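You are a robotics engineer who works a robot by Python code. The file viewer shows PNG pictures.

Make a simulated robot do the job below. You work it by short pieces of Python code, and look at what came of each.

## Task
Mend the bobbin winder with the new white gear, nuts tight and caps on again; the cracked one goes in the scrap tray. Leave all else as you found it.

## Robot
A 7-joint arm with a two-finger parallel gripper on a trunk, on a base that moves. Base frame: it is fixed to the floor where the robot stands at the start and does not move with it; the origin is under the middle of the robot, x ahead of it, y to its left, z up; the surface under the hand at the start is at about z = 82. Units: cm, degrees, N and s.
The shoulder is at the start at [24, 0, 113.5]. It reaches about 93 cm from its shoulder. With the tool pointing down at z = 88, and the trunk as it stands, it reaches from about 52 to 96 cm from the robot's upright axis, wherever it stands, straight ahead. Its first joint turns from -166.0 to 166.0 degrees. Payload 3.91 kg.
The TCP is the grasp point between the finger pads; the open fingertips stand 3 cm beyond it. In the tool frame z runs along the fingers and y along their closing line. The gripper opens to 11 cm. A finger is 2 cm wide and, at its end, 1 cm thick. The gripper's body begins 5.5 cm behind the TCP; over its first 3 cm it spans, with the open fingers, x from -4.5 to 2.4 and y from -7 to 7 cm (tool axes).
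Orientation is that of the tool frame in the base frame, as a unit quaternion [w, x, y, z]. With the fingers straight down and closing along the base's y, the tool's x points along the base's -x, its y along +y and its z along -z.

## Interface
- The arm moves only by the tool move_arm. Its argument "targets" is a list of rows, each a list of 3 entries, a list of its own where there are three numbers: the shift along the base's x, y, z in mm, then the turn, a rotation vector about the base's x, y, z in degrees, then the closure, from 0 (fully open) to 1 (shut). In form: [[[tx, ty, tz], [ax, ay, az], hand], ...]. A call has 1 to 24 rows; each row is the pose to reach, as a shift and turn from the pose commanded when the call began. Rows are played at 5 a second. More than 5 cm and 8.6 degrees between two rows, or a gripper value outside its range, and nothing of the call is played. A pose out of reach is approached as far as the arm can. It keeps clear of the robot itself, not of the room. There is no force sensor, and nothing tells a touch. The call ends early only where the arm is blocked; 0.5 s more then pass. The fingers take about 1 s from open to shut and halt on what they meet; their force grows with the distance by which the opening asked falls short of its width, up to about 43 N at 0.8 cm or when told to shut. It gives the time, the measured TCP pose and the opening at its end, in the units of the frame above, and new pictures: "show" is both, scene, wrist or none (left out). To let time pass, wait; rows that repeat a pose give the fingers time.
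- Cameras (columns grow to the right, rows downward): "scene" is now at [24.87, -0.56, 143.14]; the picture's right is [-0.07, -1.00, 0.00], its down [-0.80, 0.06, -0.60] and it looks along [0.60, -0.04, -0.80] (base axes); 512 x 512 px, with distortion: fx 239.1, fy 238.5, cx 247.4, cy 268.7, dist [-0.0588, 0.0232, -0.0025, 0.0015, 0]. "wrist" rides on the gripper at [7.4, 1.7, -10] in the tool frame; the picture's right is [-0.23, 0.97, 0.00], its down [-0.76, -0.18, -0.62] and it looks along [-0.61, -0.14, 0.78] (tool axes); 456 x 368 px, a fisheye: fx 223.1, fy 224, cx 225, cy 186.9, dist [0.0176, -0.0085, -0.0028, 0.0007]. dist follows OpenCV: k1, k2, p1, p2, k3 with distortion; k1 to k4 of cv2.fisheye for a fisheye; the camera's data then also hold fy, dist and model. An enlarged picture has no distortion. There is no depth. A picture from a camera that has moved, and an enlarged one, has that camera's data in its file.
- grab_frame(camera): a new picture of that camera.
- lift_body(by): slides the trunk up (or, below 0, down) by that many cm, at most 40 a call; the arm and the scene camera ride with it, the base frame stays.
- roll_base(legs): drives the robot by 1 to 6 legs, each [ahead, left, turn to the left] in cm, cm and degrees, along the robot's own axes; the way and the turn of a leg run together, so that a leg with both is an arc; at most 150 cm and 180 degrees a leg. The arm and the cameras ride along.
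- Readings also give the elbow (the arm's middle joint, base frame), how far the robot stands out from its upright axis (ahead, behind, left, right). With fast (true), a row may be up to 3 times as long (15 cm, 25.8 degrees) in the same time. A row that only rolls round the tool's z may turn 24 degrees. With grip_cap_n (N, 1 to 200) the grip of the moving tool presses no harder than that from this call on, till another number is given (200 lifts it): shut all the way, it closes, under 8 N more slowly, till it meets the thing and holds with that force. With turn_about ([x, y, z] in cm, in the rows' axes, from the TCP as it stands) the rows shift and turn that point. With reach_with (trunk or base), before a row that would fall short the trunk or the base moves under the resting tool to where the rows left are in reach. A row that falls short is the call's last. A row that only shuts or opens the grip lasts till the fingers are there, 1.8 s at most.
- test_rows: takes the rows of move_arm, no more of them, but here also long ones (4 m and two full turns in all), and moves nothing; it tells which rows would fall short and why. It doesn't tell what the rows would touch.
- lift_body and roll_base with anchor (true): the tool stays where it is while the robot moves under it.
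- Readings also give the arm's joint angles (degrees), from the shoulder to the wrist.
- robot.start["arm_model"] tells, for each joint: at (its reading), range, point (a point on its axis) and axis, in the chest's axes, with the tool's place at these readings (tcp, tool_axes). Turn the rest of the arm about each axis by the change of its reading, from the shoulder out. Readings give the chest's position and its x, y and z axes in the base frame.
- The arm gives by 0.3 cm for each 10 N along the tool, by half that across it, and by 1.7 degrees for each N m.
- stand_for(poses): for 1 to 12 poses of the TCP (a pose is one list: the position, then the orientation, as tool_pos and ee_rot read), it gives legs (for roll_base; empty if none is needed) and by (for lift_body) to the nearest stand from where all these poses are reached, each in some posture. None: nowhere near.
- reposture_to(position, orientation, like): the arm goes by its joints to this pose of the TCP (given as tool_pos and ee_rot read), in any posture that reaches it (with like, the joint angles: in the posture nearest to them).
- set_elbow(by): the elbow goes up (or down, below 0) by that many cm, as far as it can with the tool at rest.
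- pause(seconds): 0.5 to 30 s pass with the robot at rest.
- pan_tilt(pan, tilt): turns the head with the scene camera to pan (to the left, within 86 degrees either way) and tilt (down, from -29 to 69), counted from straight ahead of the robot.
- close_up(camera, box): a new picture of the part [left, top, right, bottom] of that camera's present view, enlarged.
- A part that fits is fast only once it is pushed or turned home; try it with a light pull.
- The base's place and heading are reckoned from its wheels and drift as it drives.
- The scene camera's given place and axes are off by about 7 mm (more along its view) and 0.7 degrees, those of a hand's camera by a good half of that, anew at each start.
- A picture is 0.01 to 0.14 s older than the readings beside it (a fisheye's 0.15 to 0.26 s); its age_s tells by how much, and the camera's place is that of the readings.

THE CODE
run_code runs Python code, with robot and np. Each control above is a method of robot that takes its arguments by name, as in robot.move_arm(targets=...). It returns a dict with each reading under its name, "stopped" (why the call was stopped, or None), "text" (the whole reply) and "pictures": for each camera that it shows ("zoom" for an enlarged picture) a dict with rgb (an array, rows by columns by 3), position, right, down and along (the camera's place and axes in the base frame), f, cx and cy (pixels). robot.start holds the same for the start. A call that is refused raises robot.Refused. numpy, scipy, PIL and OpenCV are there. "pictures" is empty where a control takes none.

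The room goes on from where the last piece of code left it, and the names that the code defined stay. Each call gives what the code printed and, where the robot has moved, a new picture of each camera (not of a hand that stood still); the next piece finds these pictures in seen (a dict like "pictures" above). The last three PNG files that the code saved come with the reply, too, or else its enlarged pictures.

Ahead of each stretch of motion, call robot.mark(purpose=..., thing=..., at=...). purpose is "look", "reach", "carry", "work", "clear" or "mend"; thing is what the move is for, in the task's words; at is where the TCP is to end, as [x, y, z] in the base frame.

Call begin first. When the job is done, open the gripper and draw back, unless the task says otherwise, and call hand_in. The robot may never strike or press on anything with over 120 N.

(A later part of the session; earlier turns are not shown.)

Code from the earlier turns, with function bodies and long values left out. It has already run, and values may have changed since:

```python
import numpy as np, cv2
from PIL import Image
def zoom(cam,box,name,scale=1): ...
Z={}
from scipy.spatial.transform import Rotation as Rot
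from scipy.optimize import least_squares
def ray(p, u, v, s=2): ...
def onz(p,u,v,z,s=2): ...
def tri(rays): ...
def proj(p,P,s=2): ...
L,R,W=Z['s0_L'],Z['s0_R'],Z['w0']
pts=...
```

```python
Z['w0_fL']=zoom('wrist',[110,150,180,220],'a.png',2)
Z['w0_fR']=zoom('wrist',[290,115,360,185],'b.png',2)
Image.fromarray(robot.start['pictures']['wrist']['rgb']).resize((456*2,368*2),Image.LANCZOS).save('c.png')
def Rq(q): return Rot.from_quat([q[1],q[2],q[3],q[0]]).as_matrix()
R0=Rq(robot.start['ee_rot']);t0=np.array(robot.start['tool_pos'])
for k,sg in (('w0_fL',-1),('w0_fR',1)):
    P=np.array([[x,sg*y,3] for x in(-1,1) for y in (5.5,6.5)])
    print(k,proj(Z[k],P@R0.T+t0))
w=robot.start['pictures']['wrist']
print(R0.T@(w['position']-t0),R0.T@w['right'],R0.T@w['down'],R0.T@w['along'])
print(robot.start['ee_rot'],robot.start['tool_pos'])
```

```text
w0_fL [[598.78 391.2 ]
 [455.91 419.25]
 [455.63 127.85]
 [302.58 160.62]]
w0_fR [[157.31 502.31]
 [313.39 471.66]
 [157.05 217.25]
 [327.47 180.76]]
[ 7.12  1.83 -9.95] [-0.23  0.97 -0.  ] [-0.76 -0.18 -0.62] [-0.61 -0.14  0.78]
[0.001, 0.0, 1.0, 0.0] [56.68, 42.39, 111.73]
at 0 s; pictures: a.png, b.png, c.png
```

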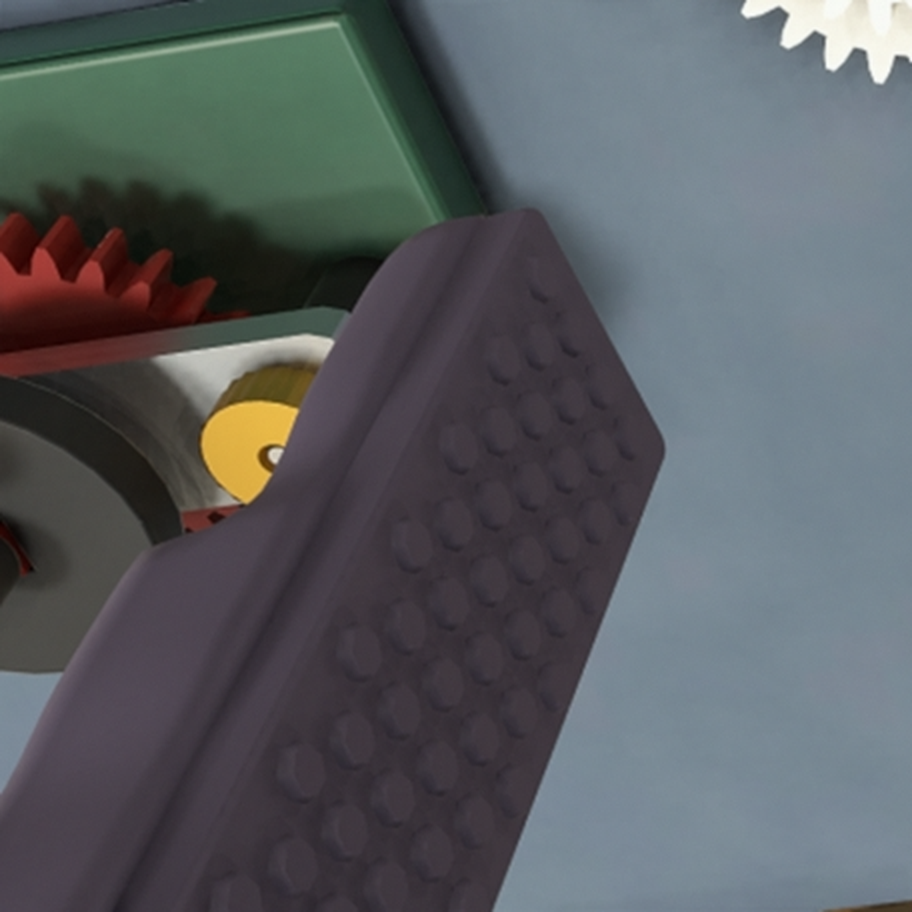

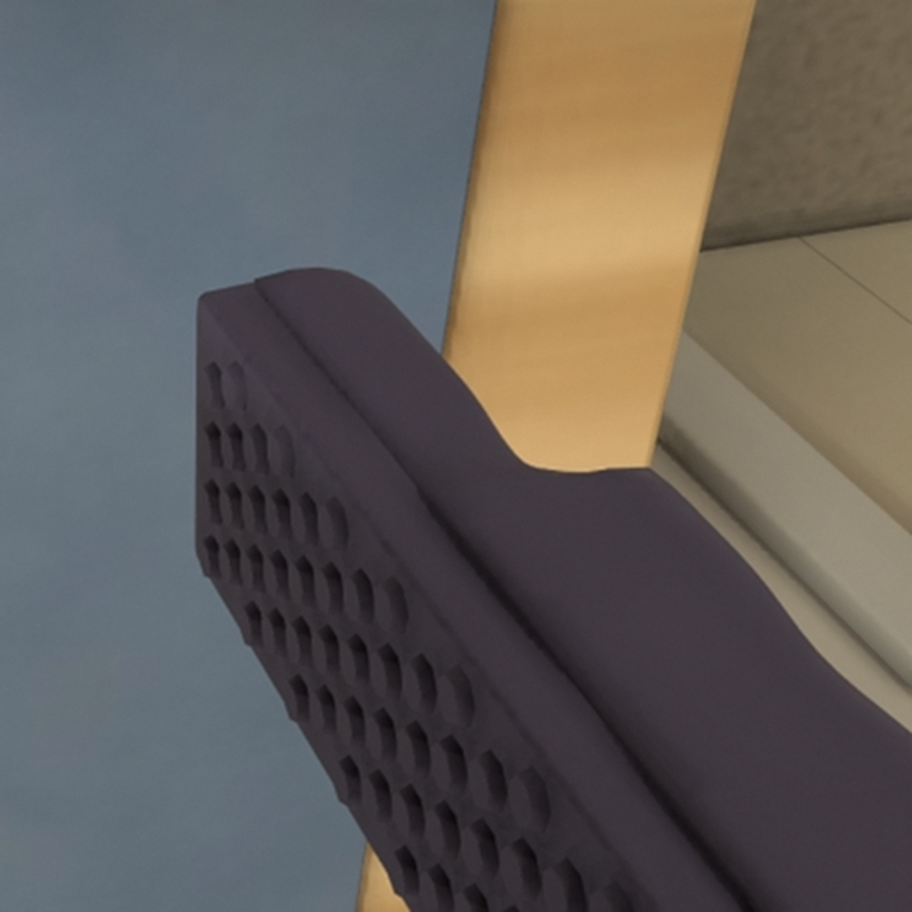

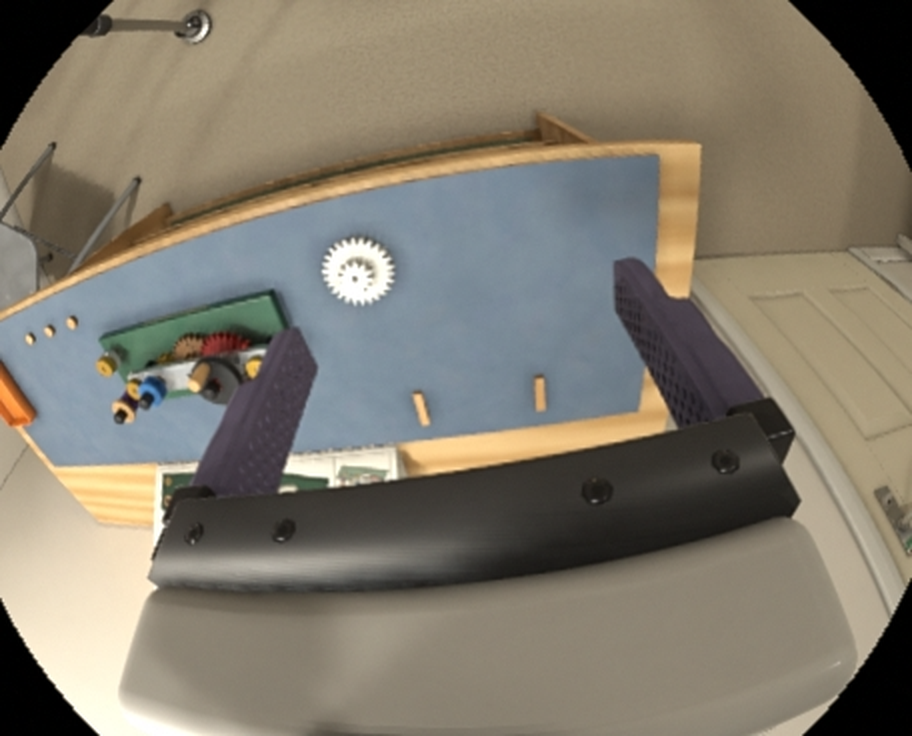

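```python
import time, pickle
class S: pass
cmd=S(); cmd.p=np.array(robot.start['tool_pos'],float); cmd.yaw=0.0; cmd.g=0.0
LOG=[]
def G(w): return float(np.clip(1-w/11.0,0,1))
def log(r,tag=''):
    e=dict(tag=tag,p=cmd.p.copy(),yaw=cmd.yaw,g=cmd.g,pos=np.array(r['tool_pos']),q=np.array(r['ee_rot']),w=r['grip_width'],j=np.array(r['joint angles']),chest=np.array(r['chest position']),head=r['head pan, tilt'],Z={})
    LOG.append(e)
    Rm=Rq(e['q']); Rc=Rot.from_euler('z',cmd.yaw,degrees=True).as_matrix()@np.diag([-1.,1,-1])
    dr=Rot.from_matrix(Rm@Rc.T).as_rotvec(degrees=True)
    print(f"[{len(LOG)-1}] {tag} t={r['clock']} cmd={cmd.p} yaw={cmd.yaw:.1f} read-cmd={e['pos']-cmd.p} drot={dr} w={e['w']} J={e['j']} chestz={e['chest'][2]} stopped={r['stopped']}")
    return e
e=log(robot.start,'start'); e['Z']=dict(Z)
def rows_from(states):
    return [[[float(x) for x in (np.array(s[:3])-cmd.p)*10],[0.0,0.0,float(s[3]-cmd.yaw)],float(s[4])] for s in states]
def play(states,tag='',**kw):
    r=None
    for i in range(0,len(states),24):
        ch=states[i:i+24]
        r=robot.move_arm(targets=rows_from(ch),**kw)
        s=ch[-1]; cmd.p=np.array(s[:3],float); cmd.yaw=float(s[3]); cmd.g=float(s[4])
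        if r['stopped']:
            log(r,tag); print(r['text']); raise RuntimeError('stopped')
    return log(r,tag)
def path(wps,v=3.6,w=8.0,blend=2.0,acc=1.3,start=None):
    """wps: (x,y,z,yaw,g[,vmax]); corners are rounded, speed eased. returns states, one per row"""
    P=[np.r_[cmd.p,cmd.yaw,cmd.g] if start is None else np.array(start,float)]+[np.array(a[:5],float) for a in wps]
    V=[(a[5] if len(a)>5 else v) for a in wps]
    pts=[P[0]];vs=[V[0]]
    n=len(P)
    def ln(a,b): return max(np.linalg.norm(a[:3]-b[:3]),1e-6)
    cur=P[0]
    for i in range(1,n):
        if i<n-1:
            b=min(blend,0.5*ln(P[i-1],P[i]),0.5*ln(P[i],P[i+1]))
            A=P[i]+(P[i-1]-P[i])*b/ln(P[i-1],P[i]); B=P[i]+(P[i+1]-P[i])*b/ln(P[i],P[i+1])
        else: A=P[i]
        for t in np.linspace(0,1,101)[1:]: pts.append(cur+(A-cur)*t); vs.append(V[i-1])
        if i<n-1:
            for t in np.linspace(0,1,41)[1:]:
                pts.append((1-t)**2*A+2*t*(1-t)*P[i]+t*t*B); vs.append(V[i-1]+(V[i]-V[i-1])*t)
            cur=B
    pts=np.array(pts);vs=np.array(vs)
    ds=np.maximum(np.linalg.norm(np.diff(pts[:,:3],axis=0),axis=1),1e-9)
    dy=np.abs(np.diff(pts[:,3]))
    ds=np.maximum(ds,dy/w*v*0.3)
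    vm=np.minimum(vs[1:],w*ds/np.maximum(dy,1e-12))
    vv=np.r_[0.15,vm];vv[-1]=min(0.15,vv[-1])
    for i in range(1,len(vv)): vv[i]=min(vv[i],np.sqrt(vv[i-1]**2+2*acc*ds[i-1]))
    for i in range(len(vv)-2,-1,-1): vv[i]=min(vv[i],np.sqrt(vv[i+1]**2+2*acc*ds[i]))
    T=np.r_[0,np.cumsum(ds/np.minimum(0.5*(vv[1:]+vv[:-1]),vm))]
    N=max(1,int(np.ceil(T[-1])))
    tt=np.linspace(0,T[-1],N+1)[1:]
    return [tuple(np.interp(t,T,pts[:,k]) for k in range(5)) for t in tt]
def go(wps,tag='',cap=None,**kw):
    st=path(wps,**kw)
    return play(st,tag,**({'grip_cap_n':cap} if cap else {}))
def snap(name,cam,box,file=None,scale=2):
    p=robot.close_up(camera=cam,box=[float(b) for b in box])['pictures']['zoom']
    LOG[-1]['Z'][name]=p
    if file:
        im=Image.fromarray(p['rgb']); im.resize((int(im.width*scale),int(im.height*scale)),Image.LANCZOS).save(file)
    return p
for tgt in [(69.5,15.4,98.5,0),(69.5,15.4,93.3,0),(76,-12,86,0),(69.6,20.2,91,-150),(69.6,20.2,91,150),(78.5,39,86.5,-90),(78.5,39,86.5,90),(67,-41,88,0),(64,31,87,0)]:
    r=robot.test_rows(targets=rows_from([(69.5,15.4,100,0,0),tgt+(0,)]))
    print(tgt,r['text'][:300])
G_=Z['s0_G']
print(tri([ray(G_,468,443),ray(Z['w0_G'],450,550)]))
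```

```text
[0] start t=0.0 cmd=[ 56.68  42.39 111.73] yaw=0.0 read-cmd=[0. 0. 0.] drot=[ 0.   -0.11  0.  ] w=11.01 J=[ -94.5   94.2   66.4   87.6  -93.6 -113.7    5.3] chestz=113.48 stopped=None
(69.5, 15.4, 98.5, 0) every row is in reach
(69.5, 15.4, 93.3, 0) every row is in reach
(76, -12, 86, 0) every row is in reach
(69.6, 20.2, 91, -150) every row is in reach
(69.6, 20.2, 91, 150) every row is in reach
(78.5, 39, 86.5, -90) every row is in reach
(78.5, 39, 86.5, 90) every row is in reach
(67, -41, 88, 0) every row is in reach
(64, 31, 87, 0) every row is in reach
(array([64.6 , 31.92, 85.2 ]), [np.float64(0.5545100372049814), np.float64(0.5545100372049855)])
at 0 s; pictures: scene, wrist
```

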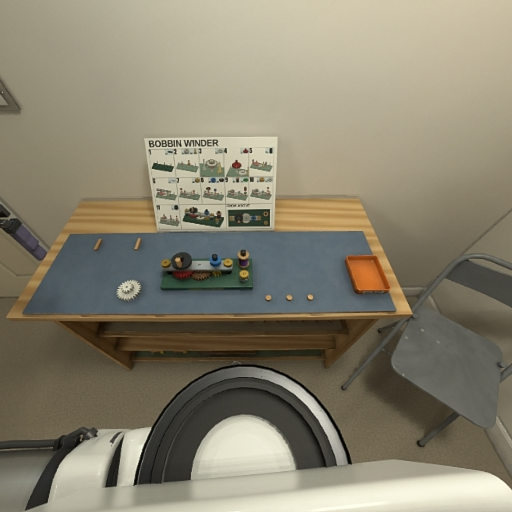

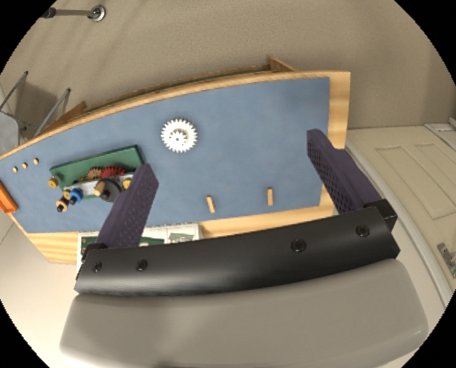

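```python
snap('s_bars','scene',[85,215,150,280]); snap('s_discs','scene',[258,268,320,330]); snap('s_tray','scene',[335,240,405,310])
snap('w_far','wrist',[0,140,80,220]); snap('w_mid','wrist',[70,140,150,220]);snap('w_R','wrist',[40,150,100,215]);snap('w_corner','wrist',[300,55,360,115])
robot.mark(purpose='reach',thing='cap on the crank',at=[69.5,15.4,93.3])
e=go([(65.5,24,103,0,G(7))],'way in')
```

```text
[1] way in t=2.6 cmd=[ 65.5  24.  103. ] yaw=0.0 read-cmd=[0.23 0.06 0.  ] drot=[ 0.23 -0.23  0.11] w=7.4 J=[ -84.   101.8   83.9  105.6 -102.8  -92.5  -22.6] chestz=113.41 stopped=None
at 3 s; pictures: scene, wrist, 032_zoom.png, 033_zoom.png, 034_zoom.png
```

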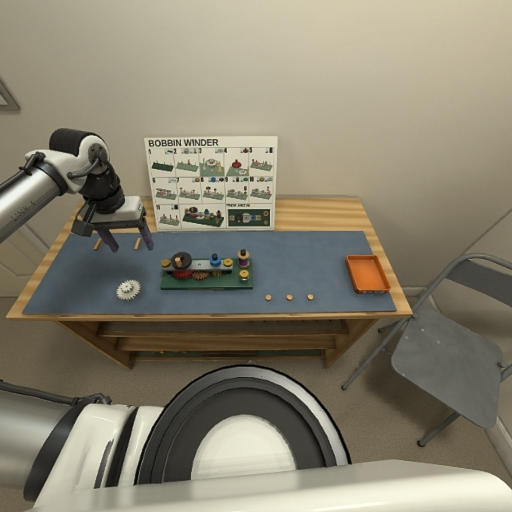

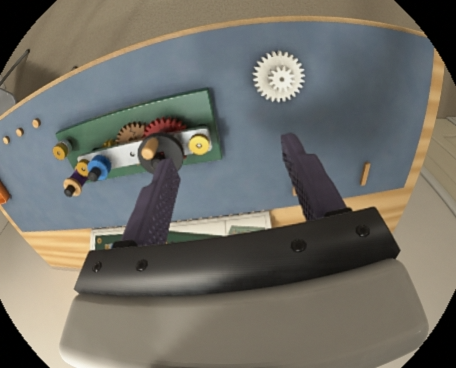

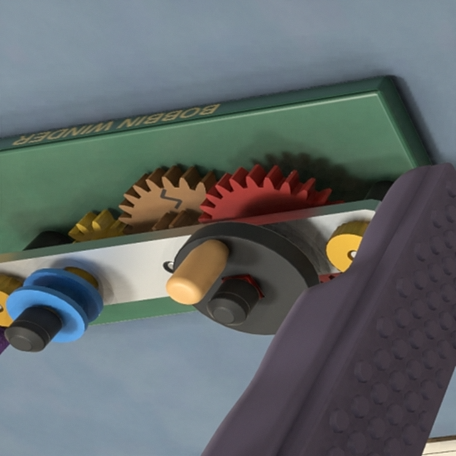

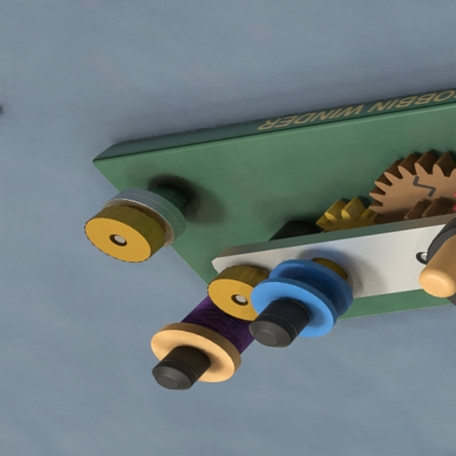

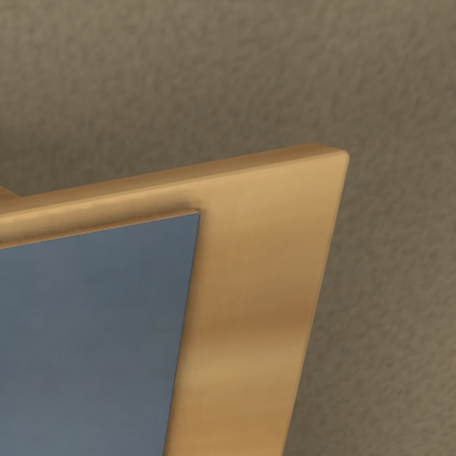

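```python
r=robot.grab_frame(camera='wrist'); print(r['text']); 
p=r['pictures']['wrist']; print({a:b for a,b in p.items() if a!='rgb'})
snap('wL','wrist',[130,85,225,180],'a.png'); snap('wR','wrist',[45,115,140,210],'b.png'); snap('wG','wrist',[243,42,313,112],'c.png')
snap('fL','wrist',[135,140,205,210]);snap('fR','wrist',[265,120,335,190]); snap('s_f','scene',[95,205,165,275]); snap('wD','wrist',[0,100,60,160]);
```

```text
taken
{'position': array([ 58.35,  25.67, 112.99]), 'right': array([0.23, 0.97, 0.  ]), 'down': array([ 0.76, -0.18,  0.63]), 'along': array([ 0.61, -0.14, -0.78]), 'f': 223.1, 'cx': 225.0, 'cy': 186.9, 'fy': 224.0, 'dist': array([ 0.02, -0.01, -0.  ,  0.  ]), 'model': 'fisheye', 'age_s': 0.21}
at 3 s; pictures: a.png, b.png, c.png
```

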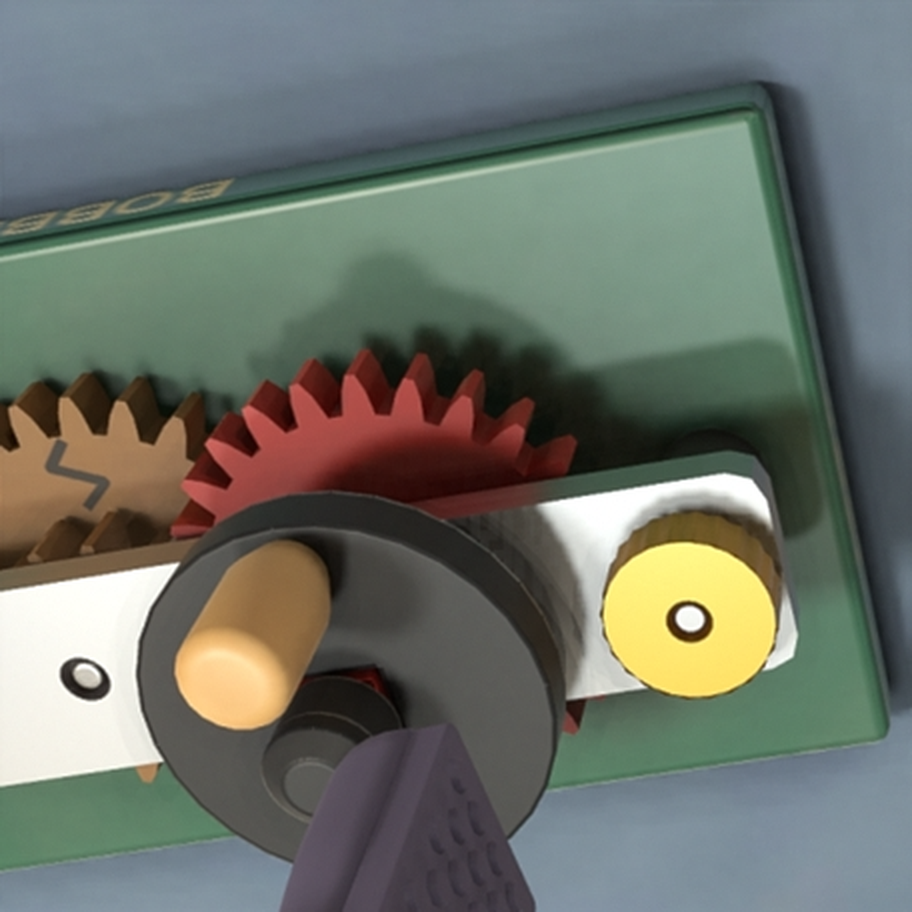

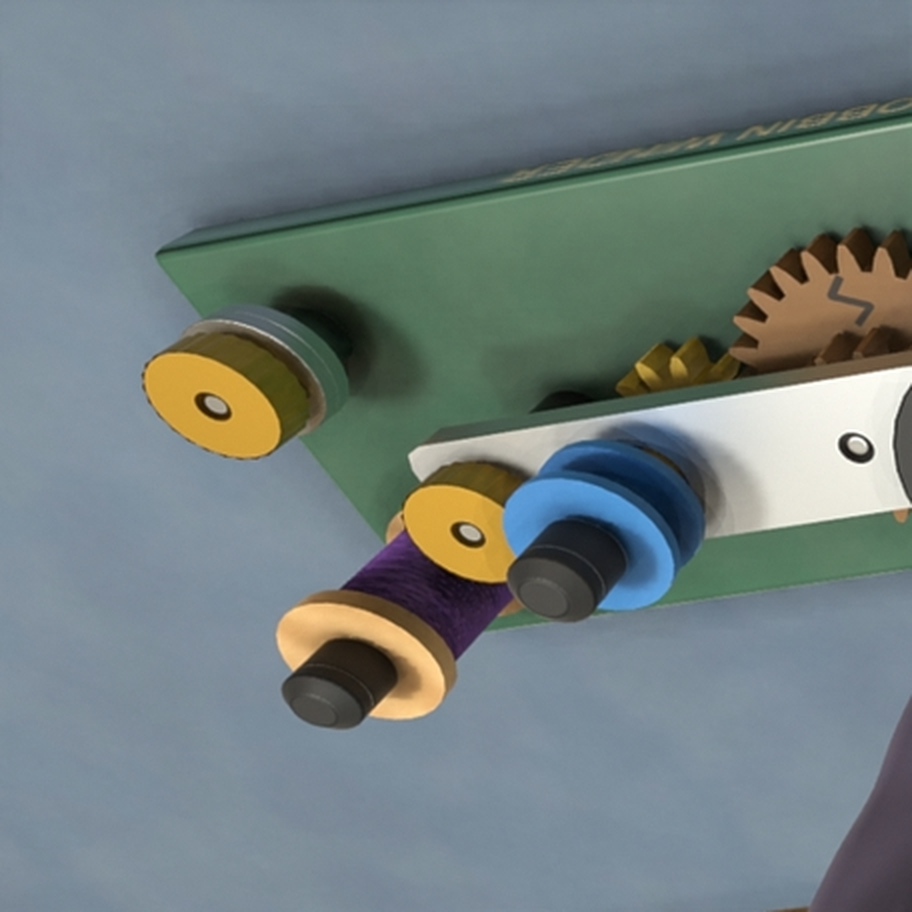

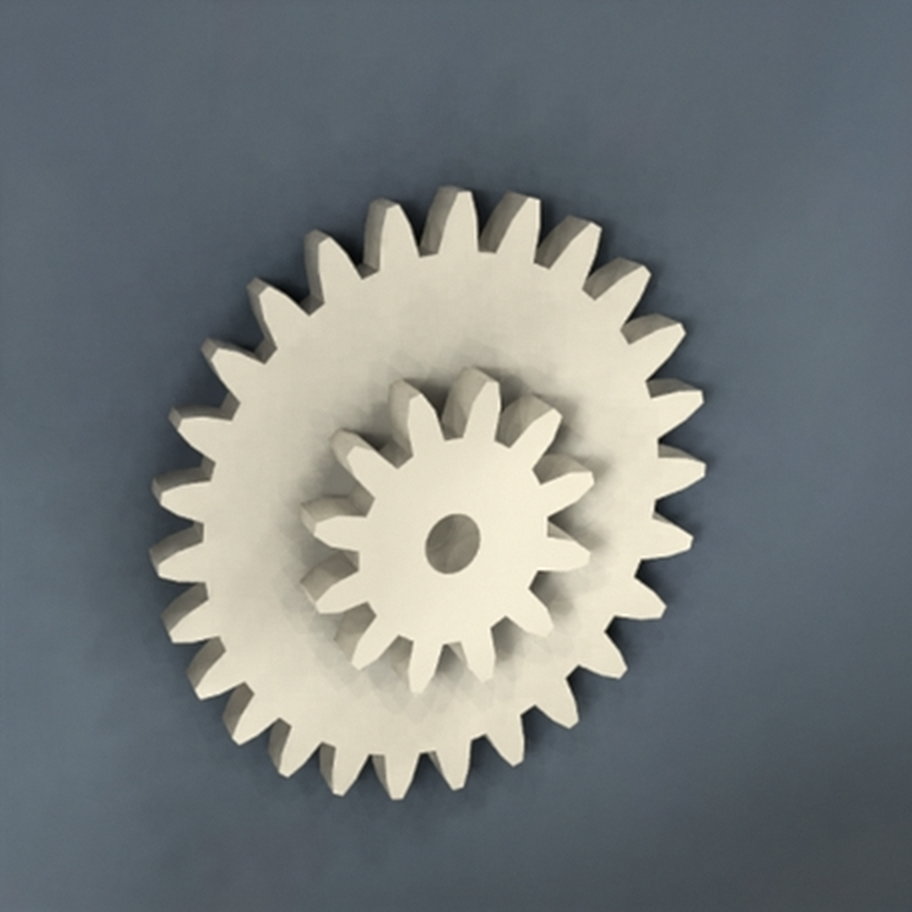

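```python
def save(p,file,scale=2):
    im=Image.fromarray(p['rgb']); im.resize((int(im.width*scale),int(im.height*scale)),Image.LANCZOS).save(file)
save(LOG[1]['Z']['fL'],'a.png');save(LOG[1]['Z']['fR'],'b.png');save(LOG[1]['Z']['s_f'],'c.png')
for i in (0,1):
    e=LOG[i]; p=[v for k,v in e['Z'].items() if k[0]=='w'][0]
    Rm=Rq(e['q']); print(Rm.T@(p['position']-e['pos']), Rm.T@p['right']*100,Rm.T@p['down']*100,Rm.T@p['along']*100)
print(LOG[1]['Z']['s_f']['position'],LOG[1]['Z']['s_f']['along']*100,LOG[1]['chest'],LOG[0]['chest'])
```

```text
[ 7.12  1.83 -9.95] [-22.6   97.42  -0.04] [-76.24 -17.72 -62.23] [-60.62 -14.03  78.28]
[  7.34   1.66 -10.01] [-22.79  97.38   0.13] [-76.17 -17.73 -62.33] [-60.67 -14.3   78.2 ]
[ 24.87  -0.56 142.98] [ 59.78  -4.21 -80.06] [ 14.16  -0.04 113.41] [ 13.97  -0.04 113.48]
at 3 s; pictures: a.png, b.png, c.png
```

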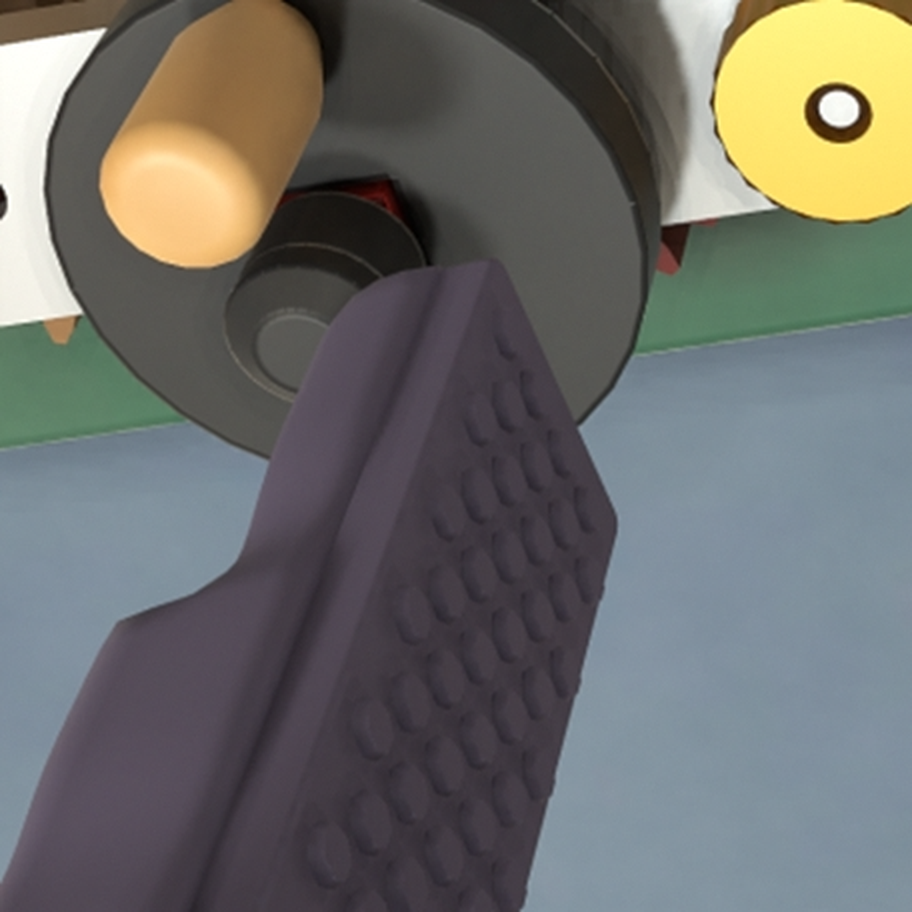

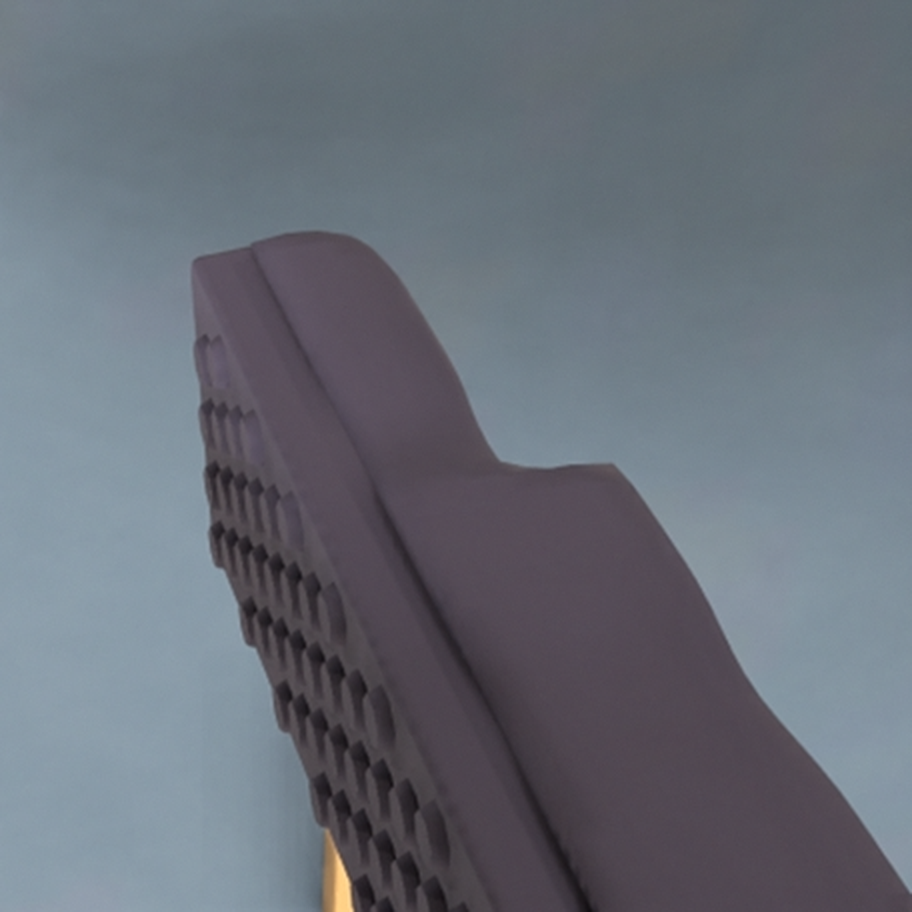

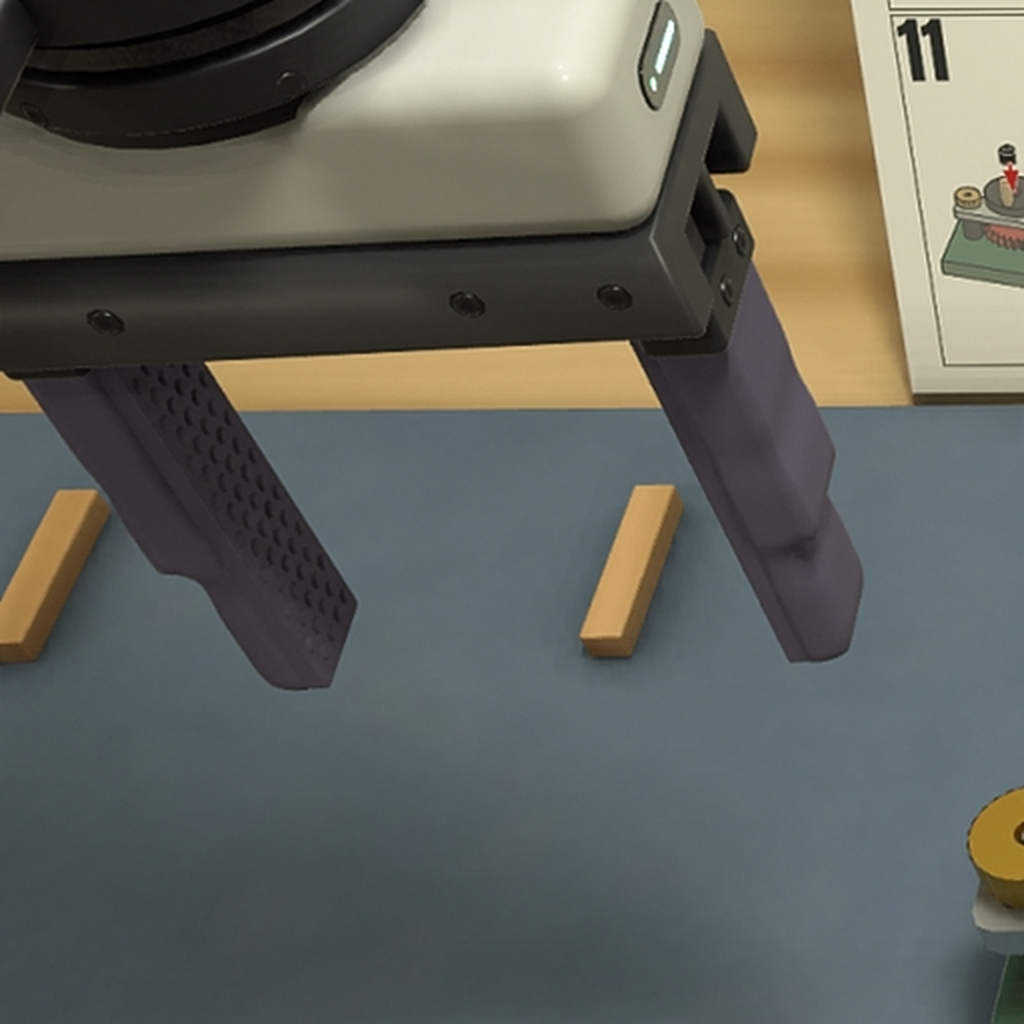

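```python
def camR(p):
    M=np.stack([p['right'],p['down'],p['along']],1); U,_,Vt=np.linalg.svd(M); return U@Vt
MP=np.array([7.4,1.7,-10.0])
MR=camR(dict(right=np.array([-.227,.974,0]),down=np.array([-.762,-.1773,-.6228]),along=np.array([-.6065,-.1415,.7824])))
def toolpose(p):
    Rt=camR(p)@MR.T; return p['position']-Rt@MP,Rt
def iswrist(p): return p['rgb'].shape[1]==456
CAL={'w':np.zeros(6),'s':np.zeros(6)}
def cor(p,cal=None):
    d=(cal or CAL)['w' if iswrist(p) else 's']
    Rc=camR(p); R2=Rc@Rot.from_rotvec(d[:3],degrees=True).as_matrix()
    q=dict(p); q['position']=p['position']+Rc@d[3:]; q['right'],q['down'],q['along']=R2.T
    return q
OBS=[]  # (name, picture, u, v, sigma px)
def ob(p,sig=1.5,**kw):
    for k,(u,v) in kw.items(): OBS.append((k,p,u,v,sig))
FOBS=[] # (picture, opening, sx, sy, u, v)
Z0=LOG[0]['Z'];Z1=LOG[1]['Z']
ob(Z0['s0_L'],capC=(420,231),nutL=(160,360),mid=(779,401),handle=(384,303))
ob(Z0['s0_R'],capB=(209,222),capS=(735,143),nutR=(456,350),nutT=(751,559))
ob(Z0['w0'],capC=(583,593),capB=(337,628),capS=(226,679),nutR=(303,589),nutT=(164,521))
ob(Z0['s0_G'],gear=(468,443)); ob(Z0['w0_G'],gear=(450,550)); ob(Z1['wG'],gear=(453,543))
ob(Z0['w0_fL'],3,nutL=(278,458))
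ob(Z1['wL'],nutL=(689,620),mid=(85,678),capC=(311,785)); ob(Z1['wL'],4,handle=(224,680))
ob(Z1['wR'],nutT=(213,405),nutR=(467,533),mid=(855,447),capB=(543,597),capS=(315,708))
FOBS+=[(Z0['w0_fL'],11.01,1,-1,535,203),(Z0['w0_fL'],11.01,-1,-1,668,447),(Z0['w0_fR'],11.01,1,1,197,295),(Z0['w0_fR'],11.01,-1,1,196,556),
(Z1['fL'],7.4,1,-1,497,256),(Z1['fL'],7.4,-1,-1,619,520),(Z1['fR'],7.4,1,1,191,260)]
PT={}
FG=np.array([1.0,3.0,0.0])
def BA(verbose=True):
    global FG
    names=sorted({o[0] for o in OBS if sum(1 for b in OBS if b[0]==o[0])>1})
    for n in names:
        if n not in PT: PT[n]=tri([ray(cor(o[1]),o[2],o[3]) for o in OBS if o[0]==n])[0]
    obs=[o for o in OBS if o[0] in names]
    x0=np.r_[CAL['w'],CAL['s'],FG,np.concatenate([PT[n] for n in names])]
    def f(x):
        cal={'w':x[:6],'s':x[6:12]};fg=x[12:15];P={n:x[15+3*i:18+3*i] for i,n in enumerate(names)}
        cc={};res=[]
        def C(p):
            if id(p) not in cc: cc[id(p)]=cor(p,cal)
            return cc[id(p)]
        for n,p,u,v,s in obs: res+=list((proj(C(p),P[n])[0]-[u,v])/s)
        for p,w,sx,sy,u,v in FOBS:
            t,Rt=toolpose(p); res+=list((proj(C(p),t+Rt@np.array([sx*fg[0],sy*(w/2+fg[2]),fg[1]]))[0]-[u,v])/4)
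        res+=list(x[:3]/0.3)+list(x[3:6]/0.3)+list(x[6:9]/0.5)+list(x[9:12]/0.5)+[(fg[0]-1)/0.1,(fg[1]-3)/0.05,fg[2]/0.05]
        return np.array(res)
    s=least_squares(f,x0,loss='soft_l1',f_scale=1.5)
    x=s.x;CAL['w']=x[:6];CAL['s']=x[6:12];FG=x[12:15]
    sd=np.sqrt(np.diag(np.linalg.inv(s.jac.T@s.jac)))
    for i,n in enumerate(names): PT[n]=x[15+3*i:18+3*i]
    if verbose:
        print('w',CAL['w'],sd[:6]);print('s',CAL['s'],sd[6:12]);print('fg',FG,sd[12:15])
        for i,n in enumerate(names): print(n,PT[n],sd[15+3*i:18+3*i])
        r=f(x);print('rms',np.sqrt(np.mean(r**2)))
        for i,o in enumerate(obs):
            if np.abs(r[2*i:2*i+2]).max()>1.8: print('  big',o[0],o[2:4],r[2*i:2*i+2]*o[4])
        print('fing',r[2*len(obs):-15]*4)
BA()
for e in LOG:
    p=[v for k,v in e['Z'].items() if iswrist(v)][0]; t,Rt=toolpose(p); print(t-e['p'],Rot.from_matrix(Rt@np.diag([-1.,1,-1])).as_rotvec(degrees=True))
```

```text
w [-0.22 -0.71 -0.03  0.05 -0.26 -0.24] [0.17 0.09 0.12 0.03 0.06 0.13]
s [ 0.59  0.21  0.06 -0.06  0.05  1.19] [0.31 0.31 0.14 0.36 0.36 0.43]
fg [0.97 3.   0.05] [0.01 0.05 0.04]
capB [68.74  5.25 92.48] [0.1  0.11 0.19]
capC [69.37 14.79 92.35] [0.09 0.05 0.17]
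capS [70.87 -2.78 91.24] [0.12 0.17 0.22]
gear [64.88 31.27 85.18] [0.09 0.04 0.14]
handle [67.21 14.9  93.29] [0.09 0.06 0.17]
mid [69.07 10.   88.17] [0.09 0.08 0.2 ]
nutL [69.71 19.59 89.26] [0.09 0.04 0.17]
nutR [68.46  1.74 89.48] [0.1  0.14 0.21]
nutT [65.06 -2.63 88.16] [0.09 0.16 0.23]
rms 0.9099454542540515
  big capC (583, 593) [-4.54  5.58]
  big capB (337, 628) [-0.67  4.23]
fing [ 0.96  0.69 -0.76 -1.85  1.95  0.1   2.16  2.49  0.42 -2.2  -0.32 -0.04 -4.58  0.72]
[ 0.28  0.14 -0.05] [ 0.04 -0.08  0.05]
[0.29 0.   0.02] [ 0.15 -0.25  0.06]
at 3 s; pictures: none, as the robot has not moved
```

```python
cmd.p=cmd.p+np.array([0.28,0.07,0])
robot.mark(purpose='reach',thing='cap on the crank',at=[69.4,14.8,93.7])
e=go([(69.37,14.8,99.5,0,G(3.2)),(69.37,14.8,97.5,0,G(3.2),1.5)],'above cap C')
def truepose():
    p=robot.grab_frame(camera='wrist')['pictures']['wrist']; LOG[-1]['Z']['full']=p
    t,Rt=toolpose(p); Rc=Rot.from_euler('z',cmd.yaw,degrees=True).as_matrix()@np.diag([-1.,1,-1])
    print('   true',t,'true-cmd',t-cmd.p,'drot',Rot.from_matrix(Rt@Rc.T).as_rotvec(degrees=True)); LOG[-1]['t']=t; LOG[-1]['R']=Rt
    return t,Rt
truepose()
snap('wC','wrist',[180,110,280,210],'a.png'); snap('wR','wrist',[70,110,190,230],'b.png'); snap('wL','wrist',[230,60,330,160],'c.png')
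```

```text
[2] above cap C t=4.8 cmd=[69.37 14.8  97.5 ] yaw=0.0 read-cmd=[-0.07  0.13  0.05] drot=[-0.23  0.    0.11] w=3.23 J=[-72.8  98.8  89.5 108.3 -98.8 -87.6 -35.5] chestz=113.4 stopped=None
   true [69.33 14.83 97.44] true-cmd [-0.04  0.03 -0.06] drot [-0.15 -0.03  0.14]
at 5 s; pictures: scene, wrist, a.png, b.png, c.png
```

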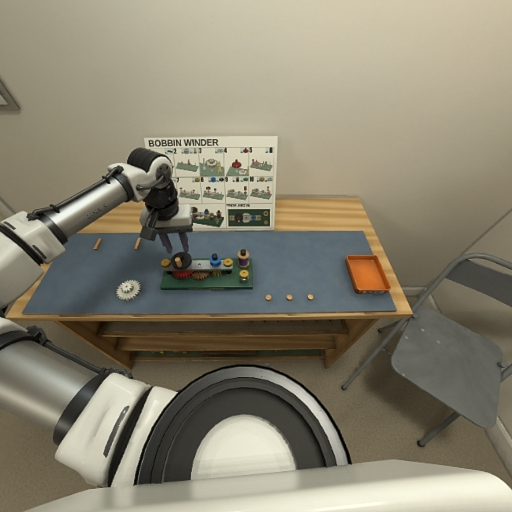

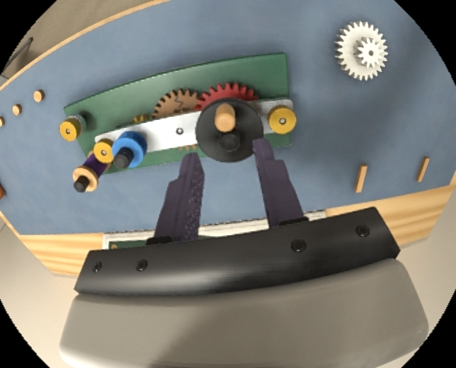

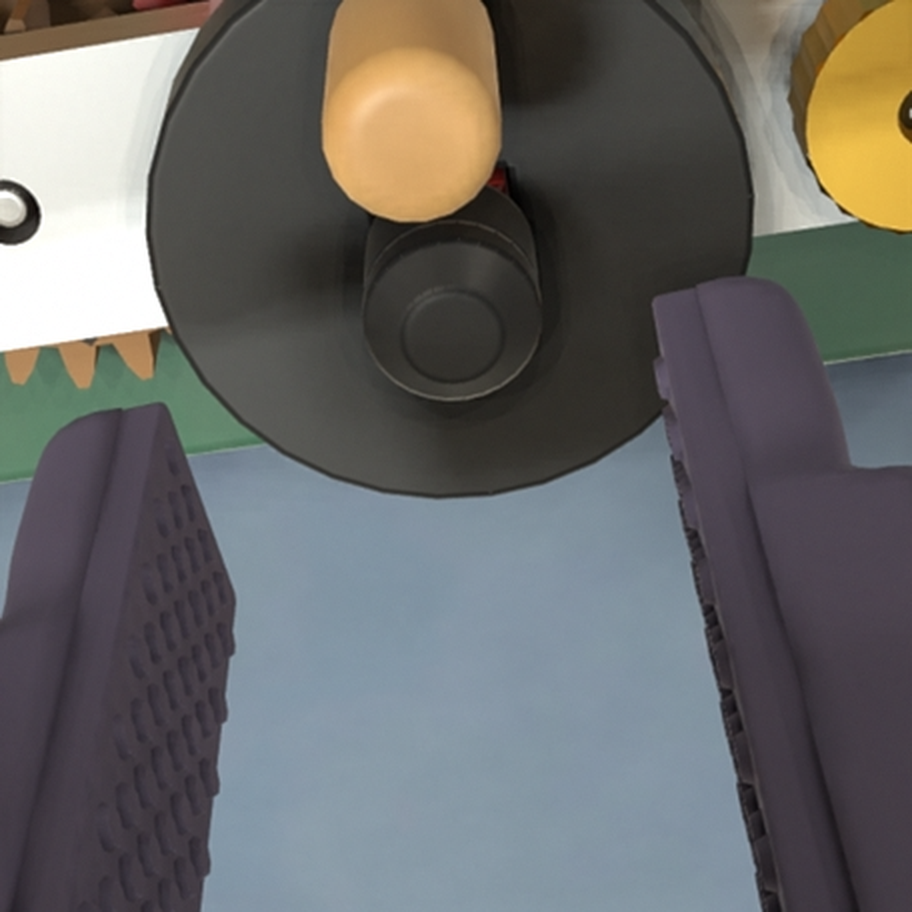

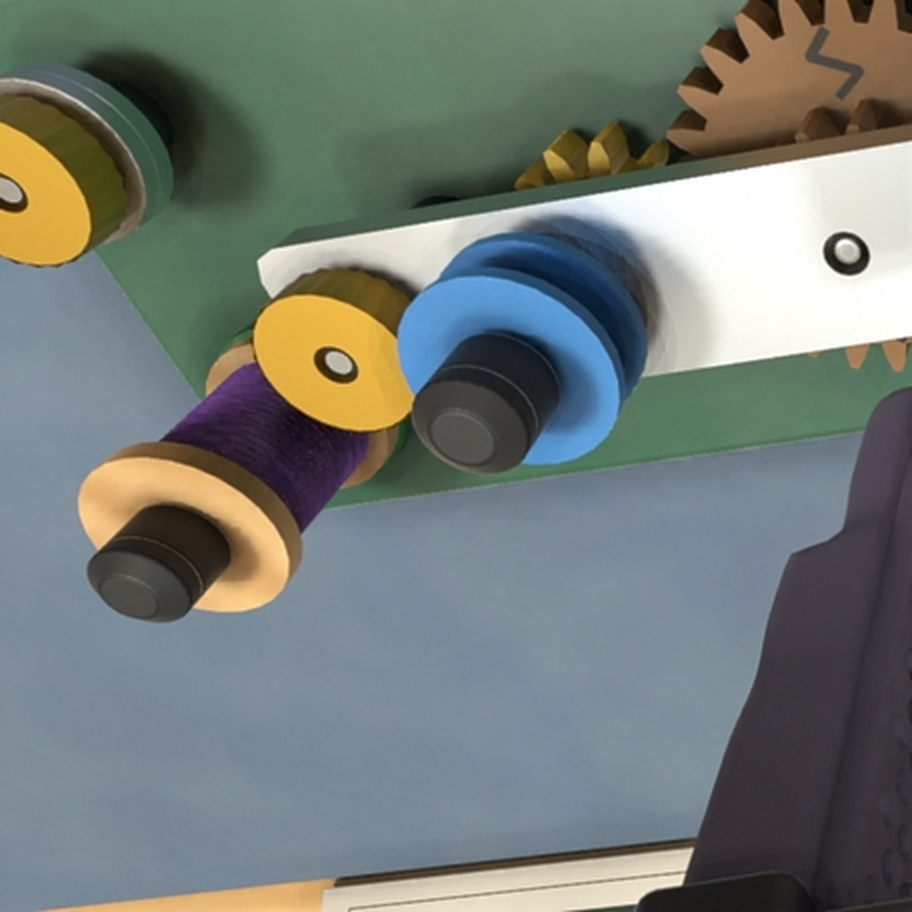

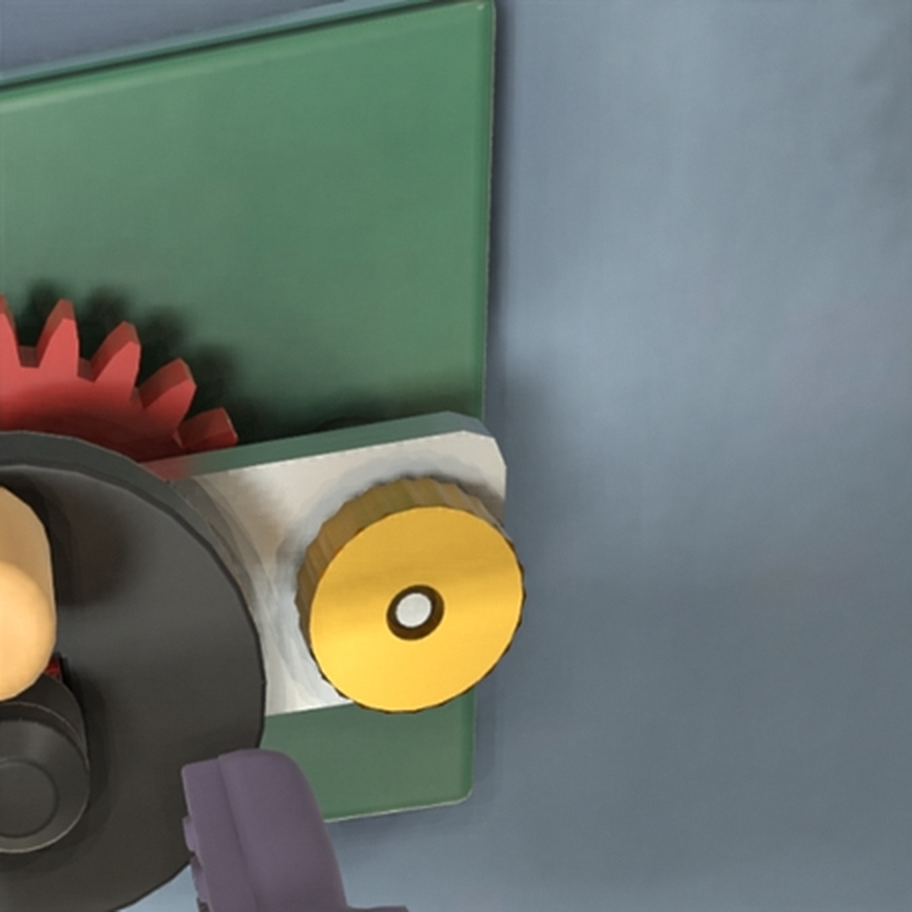

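```python
snap('wT','wrist',[50,100,110,160]); snap('wG','wrist',[328,15,398,85],'a.png'); snap('wGears','wrist',[150,70,260,140],'b.png');snap('wBars','wrist',[345,130,440,210]); snap('wD','wrist',[0,80,60,140]); snap('sF','scene',[150,225,210,285],'c.png')
def blob(p,u,v,rad=14,s=2,dark=False):
    """centroid of the bright (pin top) blob near u,v given in 2x coords"""
    im=cv2.resize(p['rgb'],None,fx=s,fy=s,interpolation=cv2.INTER_CUBIC).astype(float)
    g=im[...,2] if not dark else -im.mean(2)
    y0,y1,x0,x1=max(0,int(v-rad*2)),int(v+rad*2),max(0,int(u-rad*2)),int(u+rad*2)
    sub=g[y0:y1,x0:x1]; c=g[int(v)-2:int(v)+3,int(u)-2:int(u)+3].mean()
    lo=np.percentile(sub,3); m=(sub>(c+lo)/2).astype(np.uint8)
    n,lab=cv2.connectedComponents(m,connectivity=4); l=lab[int(v)-y0,int(u)-x0]
    yy,xx=np.nonzero(lab==l); return xx.mean()+x0,yy.mean()+y0,np.sqrt(len(xx)/np.pi)
Z2=LOG[2]['Z']
OBS.clear(); 
def obp(p,sig=1.0,**kw):
    for k,(u,v) in kw.items():
        a,b,r=blob(p,u,v); print(k,(u,v),round(a,1),round(b,1),round(r,1)); OBS.append((k,p,a,b,sig))
obp(Z0['s0_L'],nutL=(160,363),mid=(780,405)); obp(Z0['s0_R'],nutR=(456,353),nutT=(751,562))
obp(Z0['w_R'],nutR=(481,597),nutT=(239,480))
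obp(Z1['wL'],nutL=(689,619),mid=(86,676)); obp(Z1['wR'],nutT=(215,404),nutR=(469,532),mid=(856,445))
obp(Z2['wR'],nutR=(338,362),mid=(847,250)); obp(Z2['wL'],nutL=(413,608))
u,v=proj(cor(Z2['wT']),PT['nutT'])[0]; obp(Z2['wT'],nutT=(u,v))
ob(Z0['s0_L'],capC=(420,231)); ob(Z0['s0_R'],capB=(209,222),capS=(735,143))
ob(Z1['wR'],capB=(543,597),capS=(315,708)); ob(Z1['fL'],2,capC=(296,351))
ob(Z2['wC'],capC=(453,336)); ob(Z2['wR'],capB=(462,436),capS=(130,596))
ob(Z0['s0_G'],gear=(468,443)); ob(Z0['w0_G'],gear=(450,550)); ob(Z1['wG'],gear=(453,543))
FOBS+=[(Z2['wC'],3.21,1,-1,165,401),(Z2['wC'],3.21,-1,-1,236,598),(Z2['wC'],3.21,1,1,651,297)]
print(proj(cor(Z2['wG']),PT['gear']))
BA()
```

```text
nutL (160, 363) 161.1 363.7 11.4
mid (780, 405) 779.8 406.6 27.2
nutR (456, 353) 455.9 352.4 11.6
nutT (751, 562) 751.5 562.2 11.9
nutR (481, 597) 481.8 596.5 8.6
nutT (239, 480) 240.1 477.0 9.4
nutL (689, 619) 689.7 618.3 13.7
mid (86, 676) 87.0 674.8 13.1
nutT (215, 404) 215.4 404.5 9.4
nutR (469, 532) 469.9 532.4 8.9
mid (856, 445) 857.4 444.6 9.5
nutR (338, 362) 338.2 362.2 12.2
mid (847, 250) 846.9 250.2 12.5
nutL (413, 608) 413.2 609.7 17.2
nutT (np.float64(331.42004649042224), np.float64(501.5824216798669)) 337.6 497.8 8.1
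[[401.23 582.17]]
w [-0.43 -0.56  0.13  0.   -0.24 -0.9 ] [0.14 0.08 0.12 0.03 0.05 0.17]
s [ 0.49  0.25 -0.05 -0.76 -0.3   1.6 ] [0.32 0.35 0.13 0.37 0.38 0.39]
fg [1.01 3.   0.28] [0.01 0.05 0.06]
capB [68.24  5.77 93.37] [0.1  0.06 0.18]
capC [68.88 15.1  93.29] [0.1  0.03 0.17]
capS [70.37 -2.09 92.12] [0.11 0.11 0.19]
gear [64.63 31.4  85.79] [0.1  0.04 0.16]
mid [68.57 10.4  89.05] [0.09 0.04 0.18]
nutL [69.29 19.77 90.02] [0.09 0.03 0.16]
nutR [68.02  2.34 90.33] [0.1  0.08 0.19]
nutT [64.65 -1.97 89.09] [0.09 0.1  0.19]
rms 1.649447765210788
  big nutL (np.float64(161.1305418719212), np.float64(363.70197044334975)) [ 2.2  -0.87]
  big nutT (np.float64(240.06159420289856), np.float64(476.96014492753625)) [-2.85  2.08]
  big nutR (np.float64(469.9243027888446), np.float64(532.4262948207171)) [ 2.83 -1.04]
  big nutR (np.float64(338.2489270386266), np.float64(362.16309012875536)) [-5.61  1.56]
  big mid (np.float64(846.8522267206478), np.float64(250.23481781376518)) [-1.97 -0.36]
  big nutT (np.float64(337.57211538461536), np.float64(497.84615384615387)) [ 2.68 -0.45]
  big capB (543, 597) [ 3.9  -1.01]
  big capS (315, 708) [ 6.8  -0.86]
  big capC (453, 336) [-3.05 -0.24]
  big capB (462, 436) [-3.62  2.66]
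  big capS (130, 596) [-2.96  2.52]
  big gear (468, 443) [-0.19  4.23]
fing [  3.4    1.92   1.89  -1.72  -0.98  -0.75  -0.76   0.41  -8.99   1.13  -8.85   1.73   6.1   -2.6    8.44  -2.36   9.34  -0.9  -13.34   2.88]
at 5 s; pictures: a.png, b.png, c.png
```

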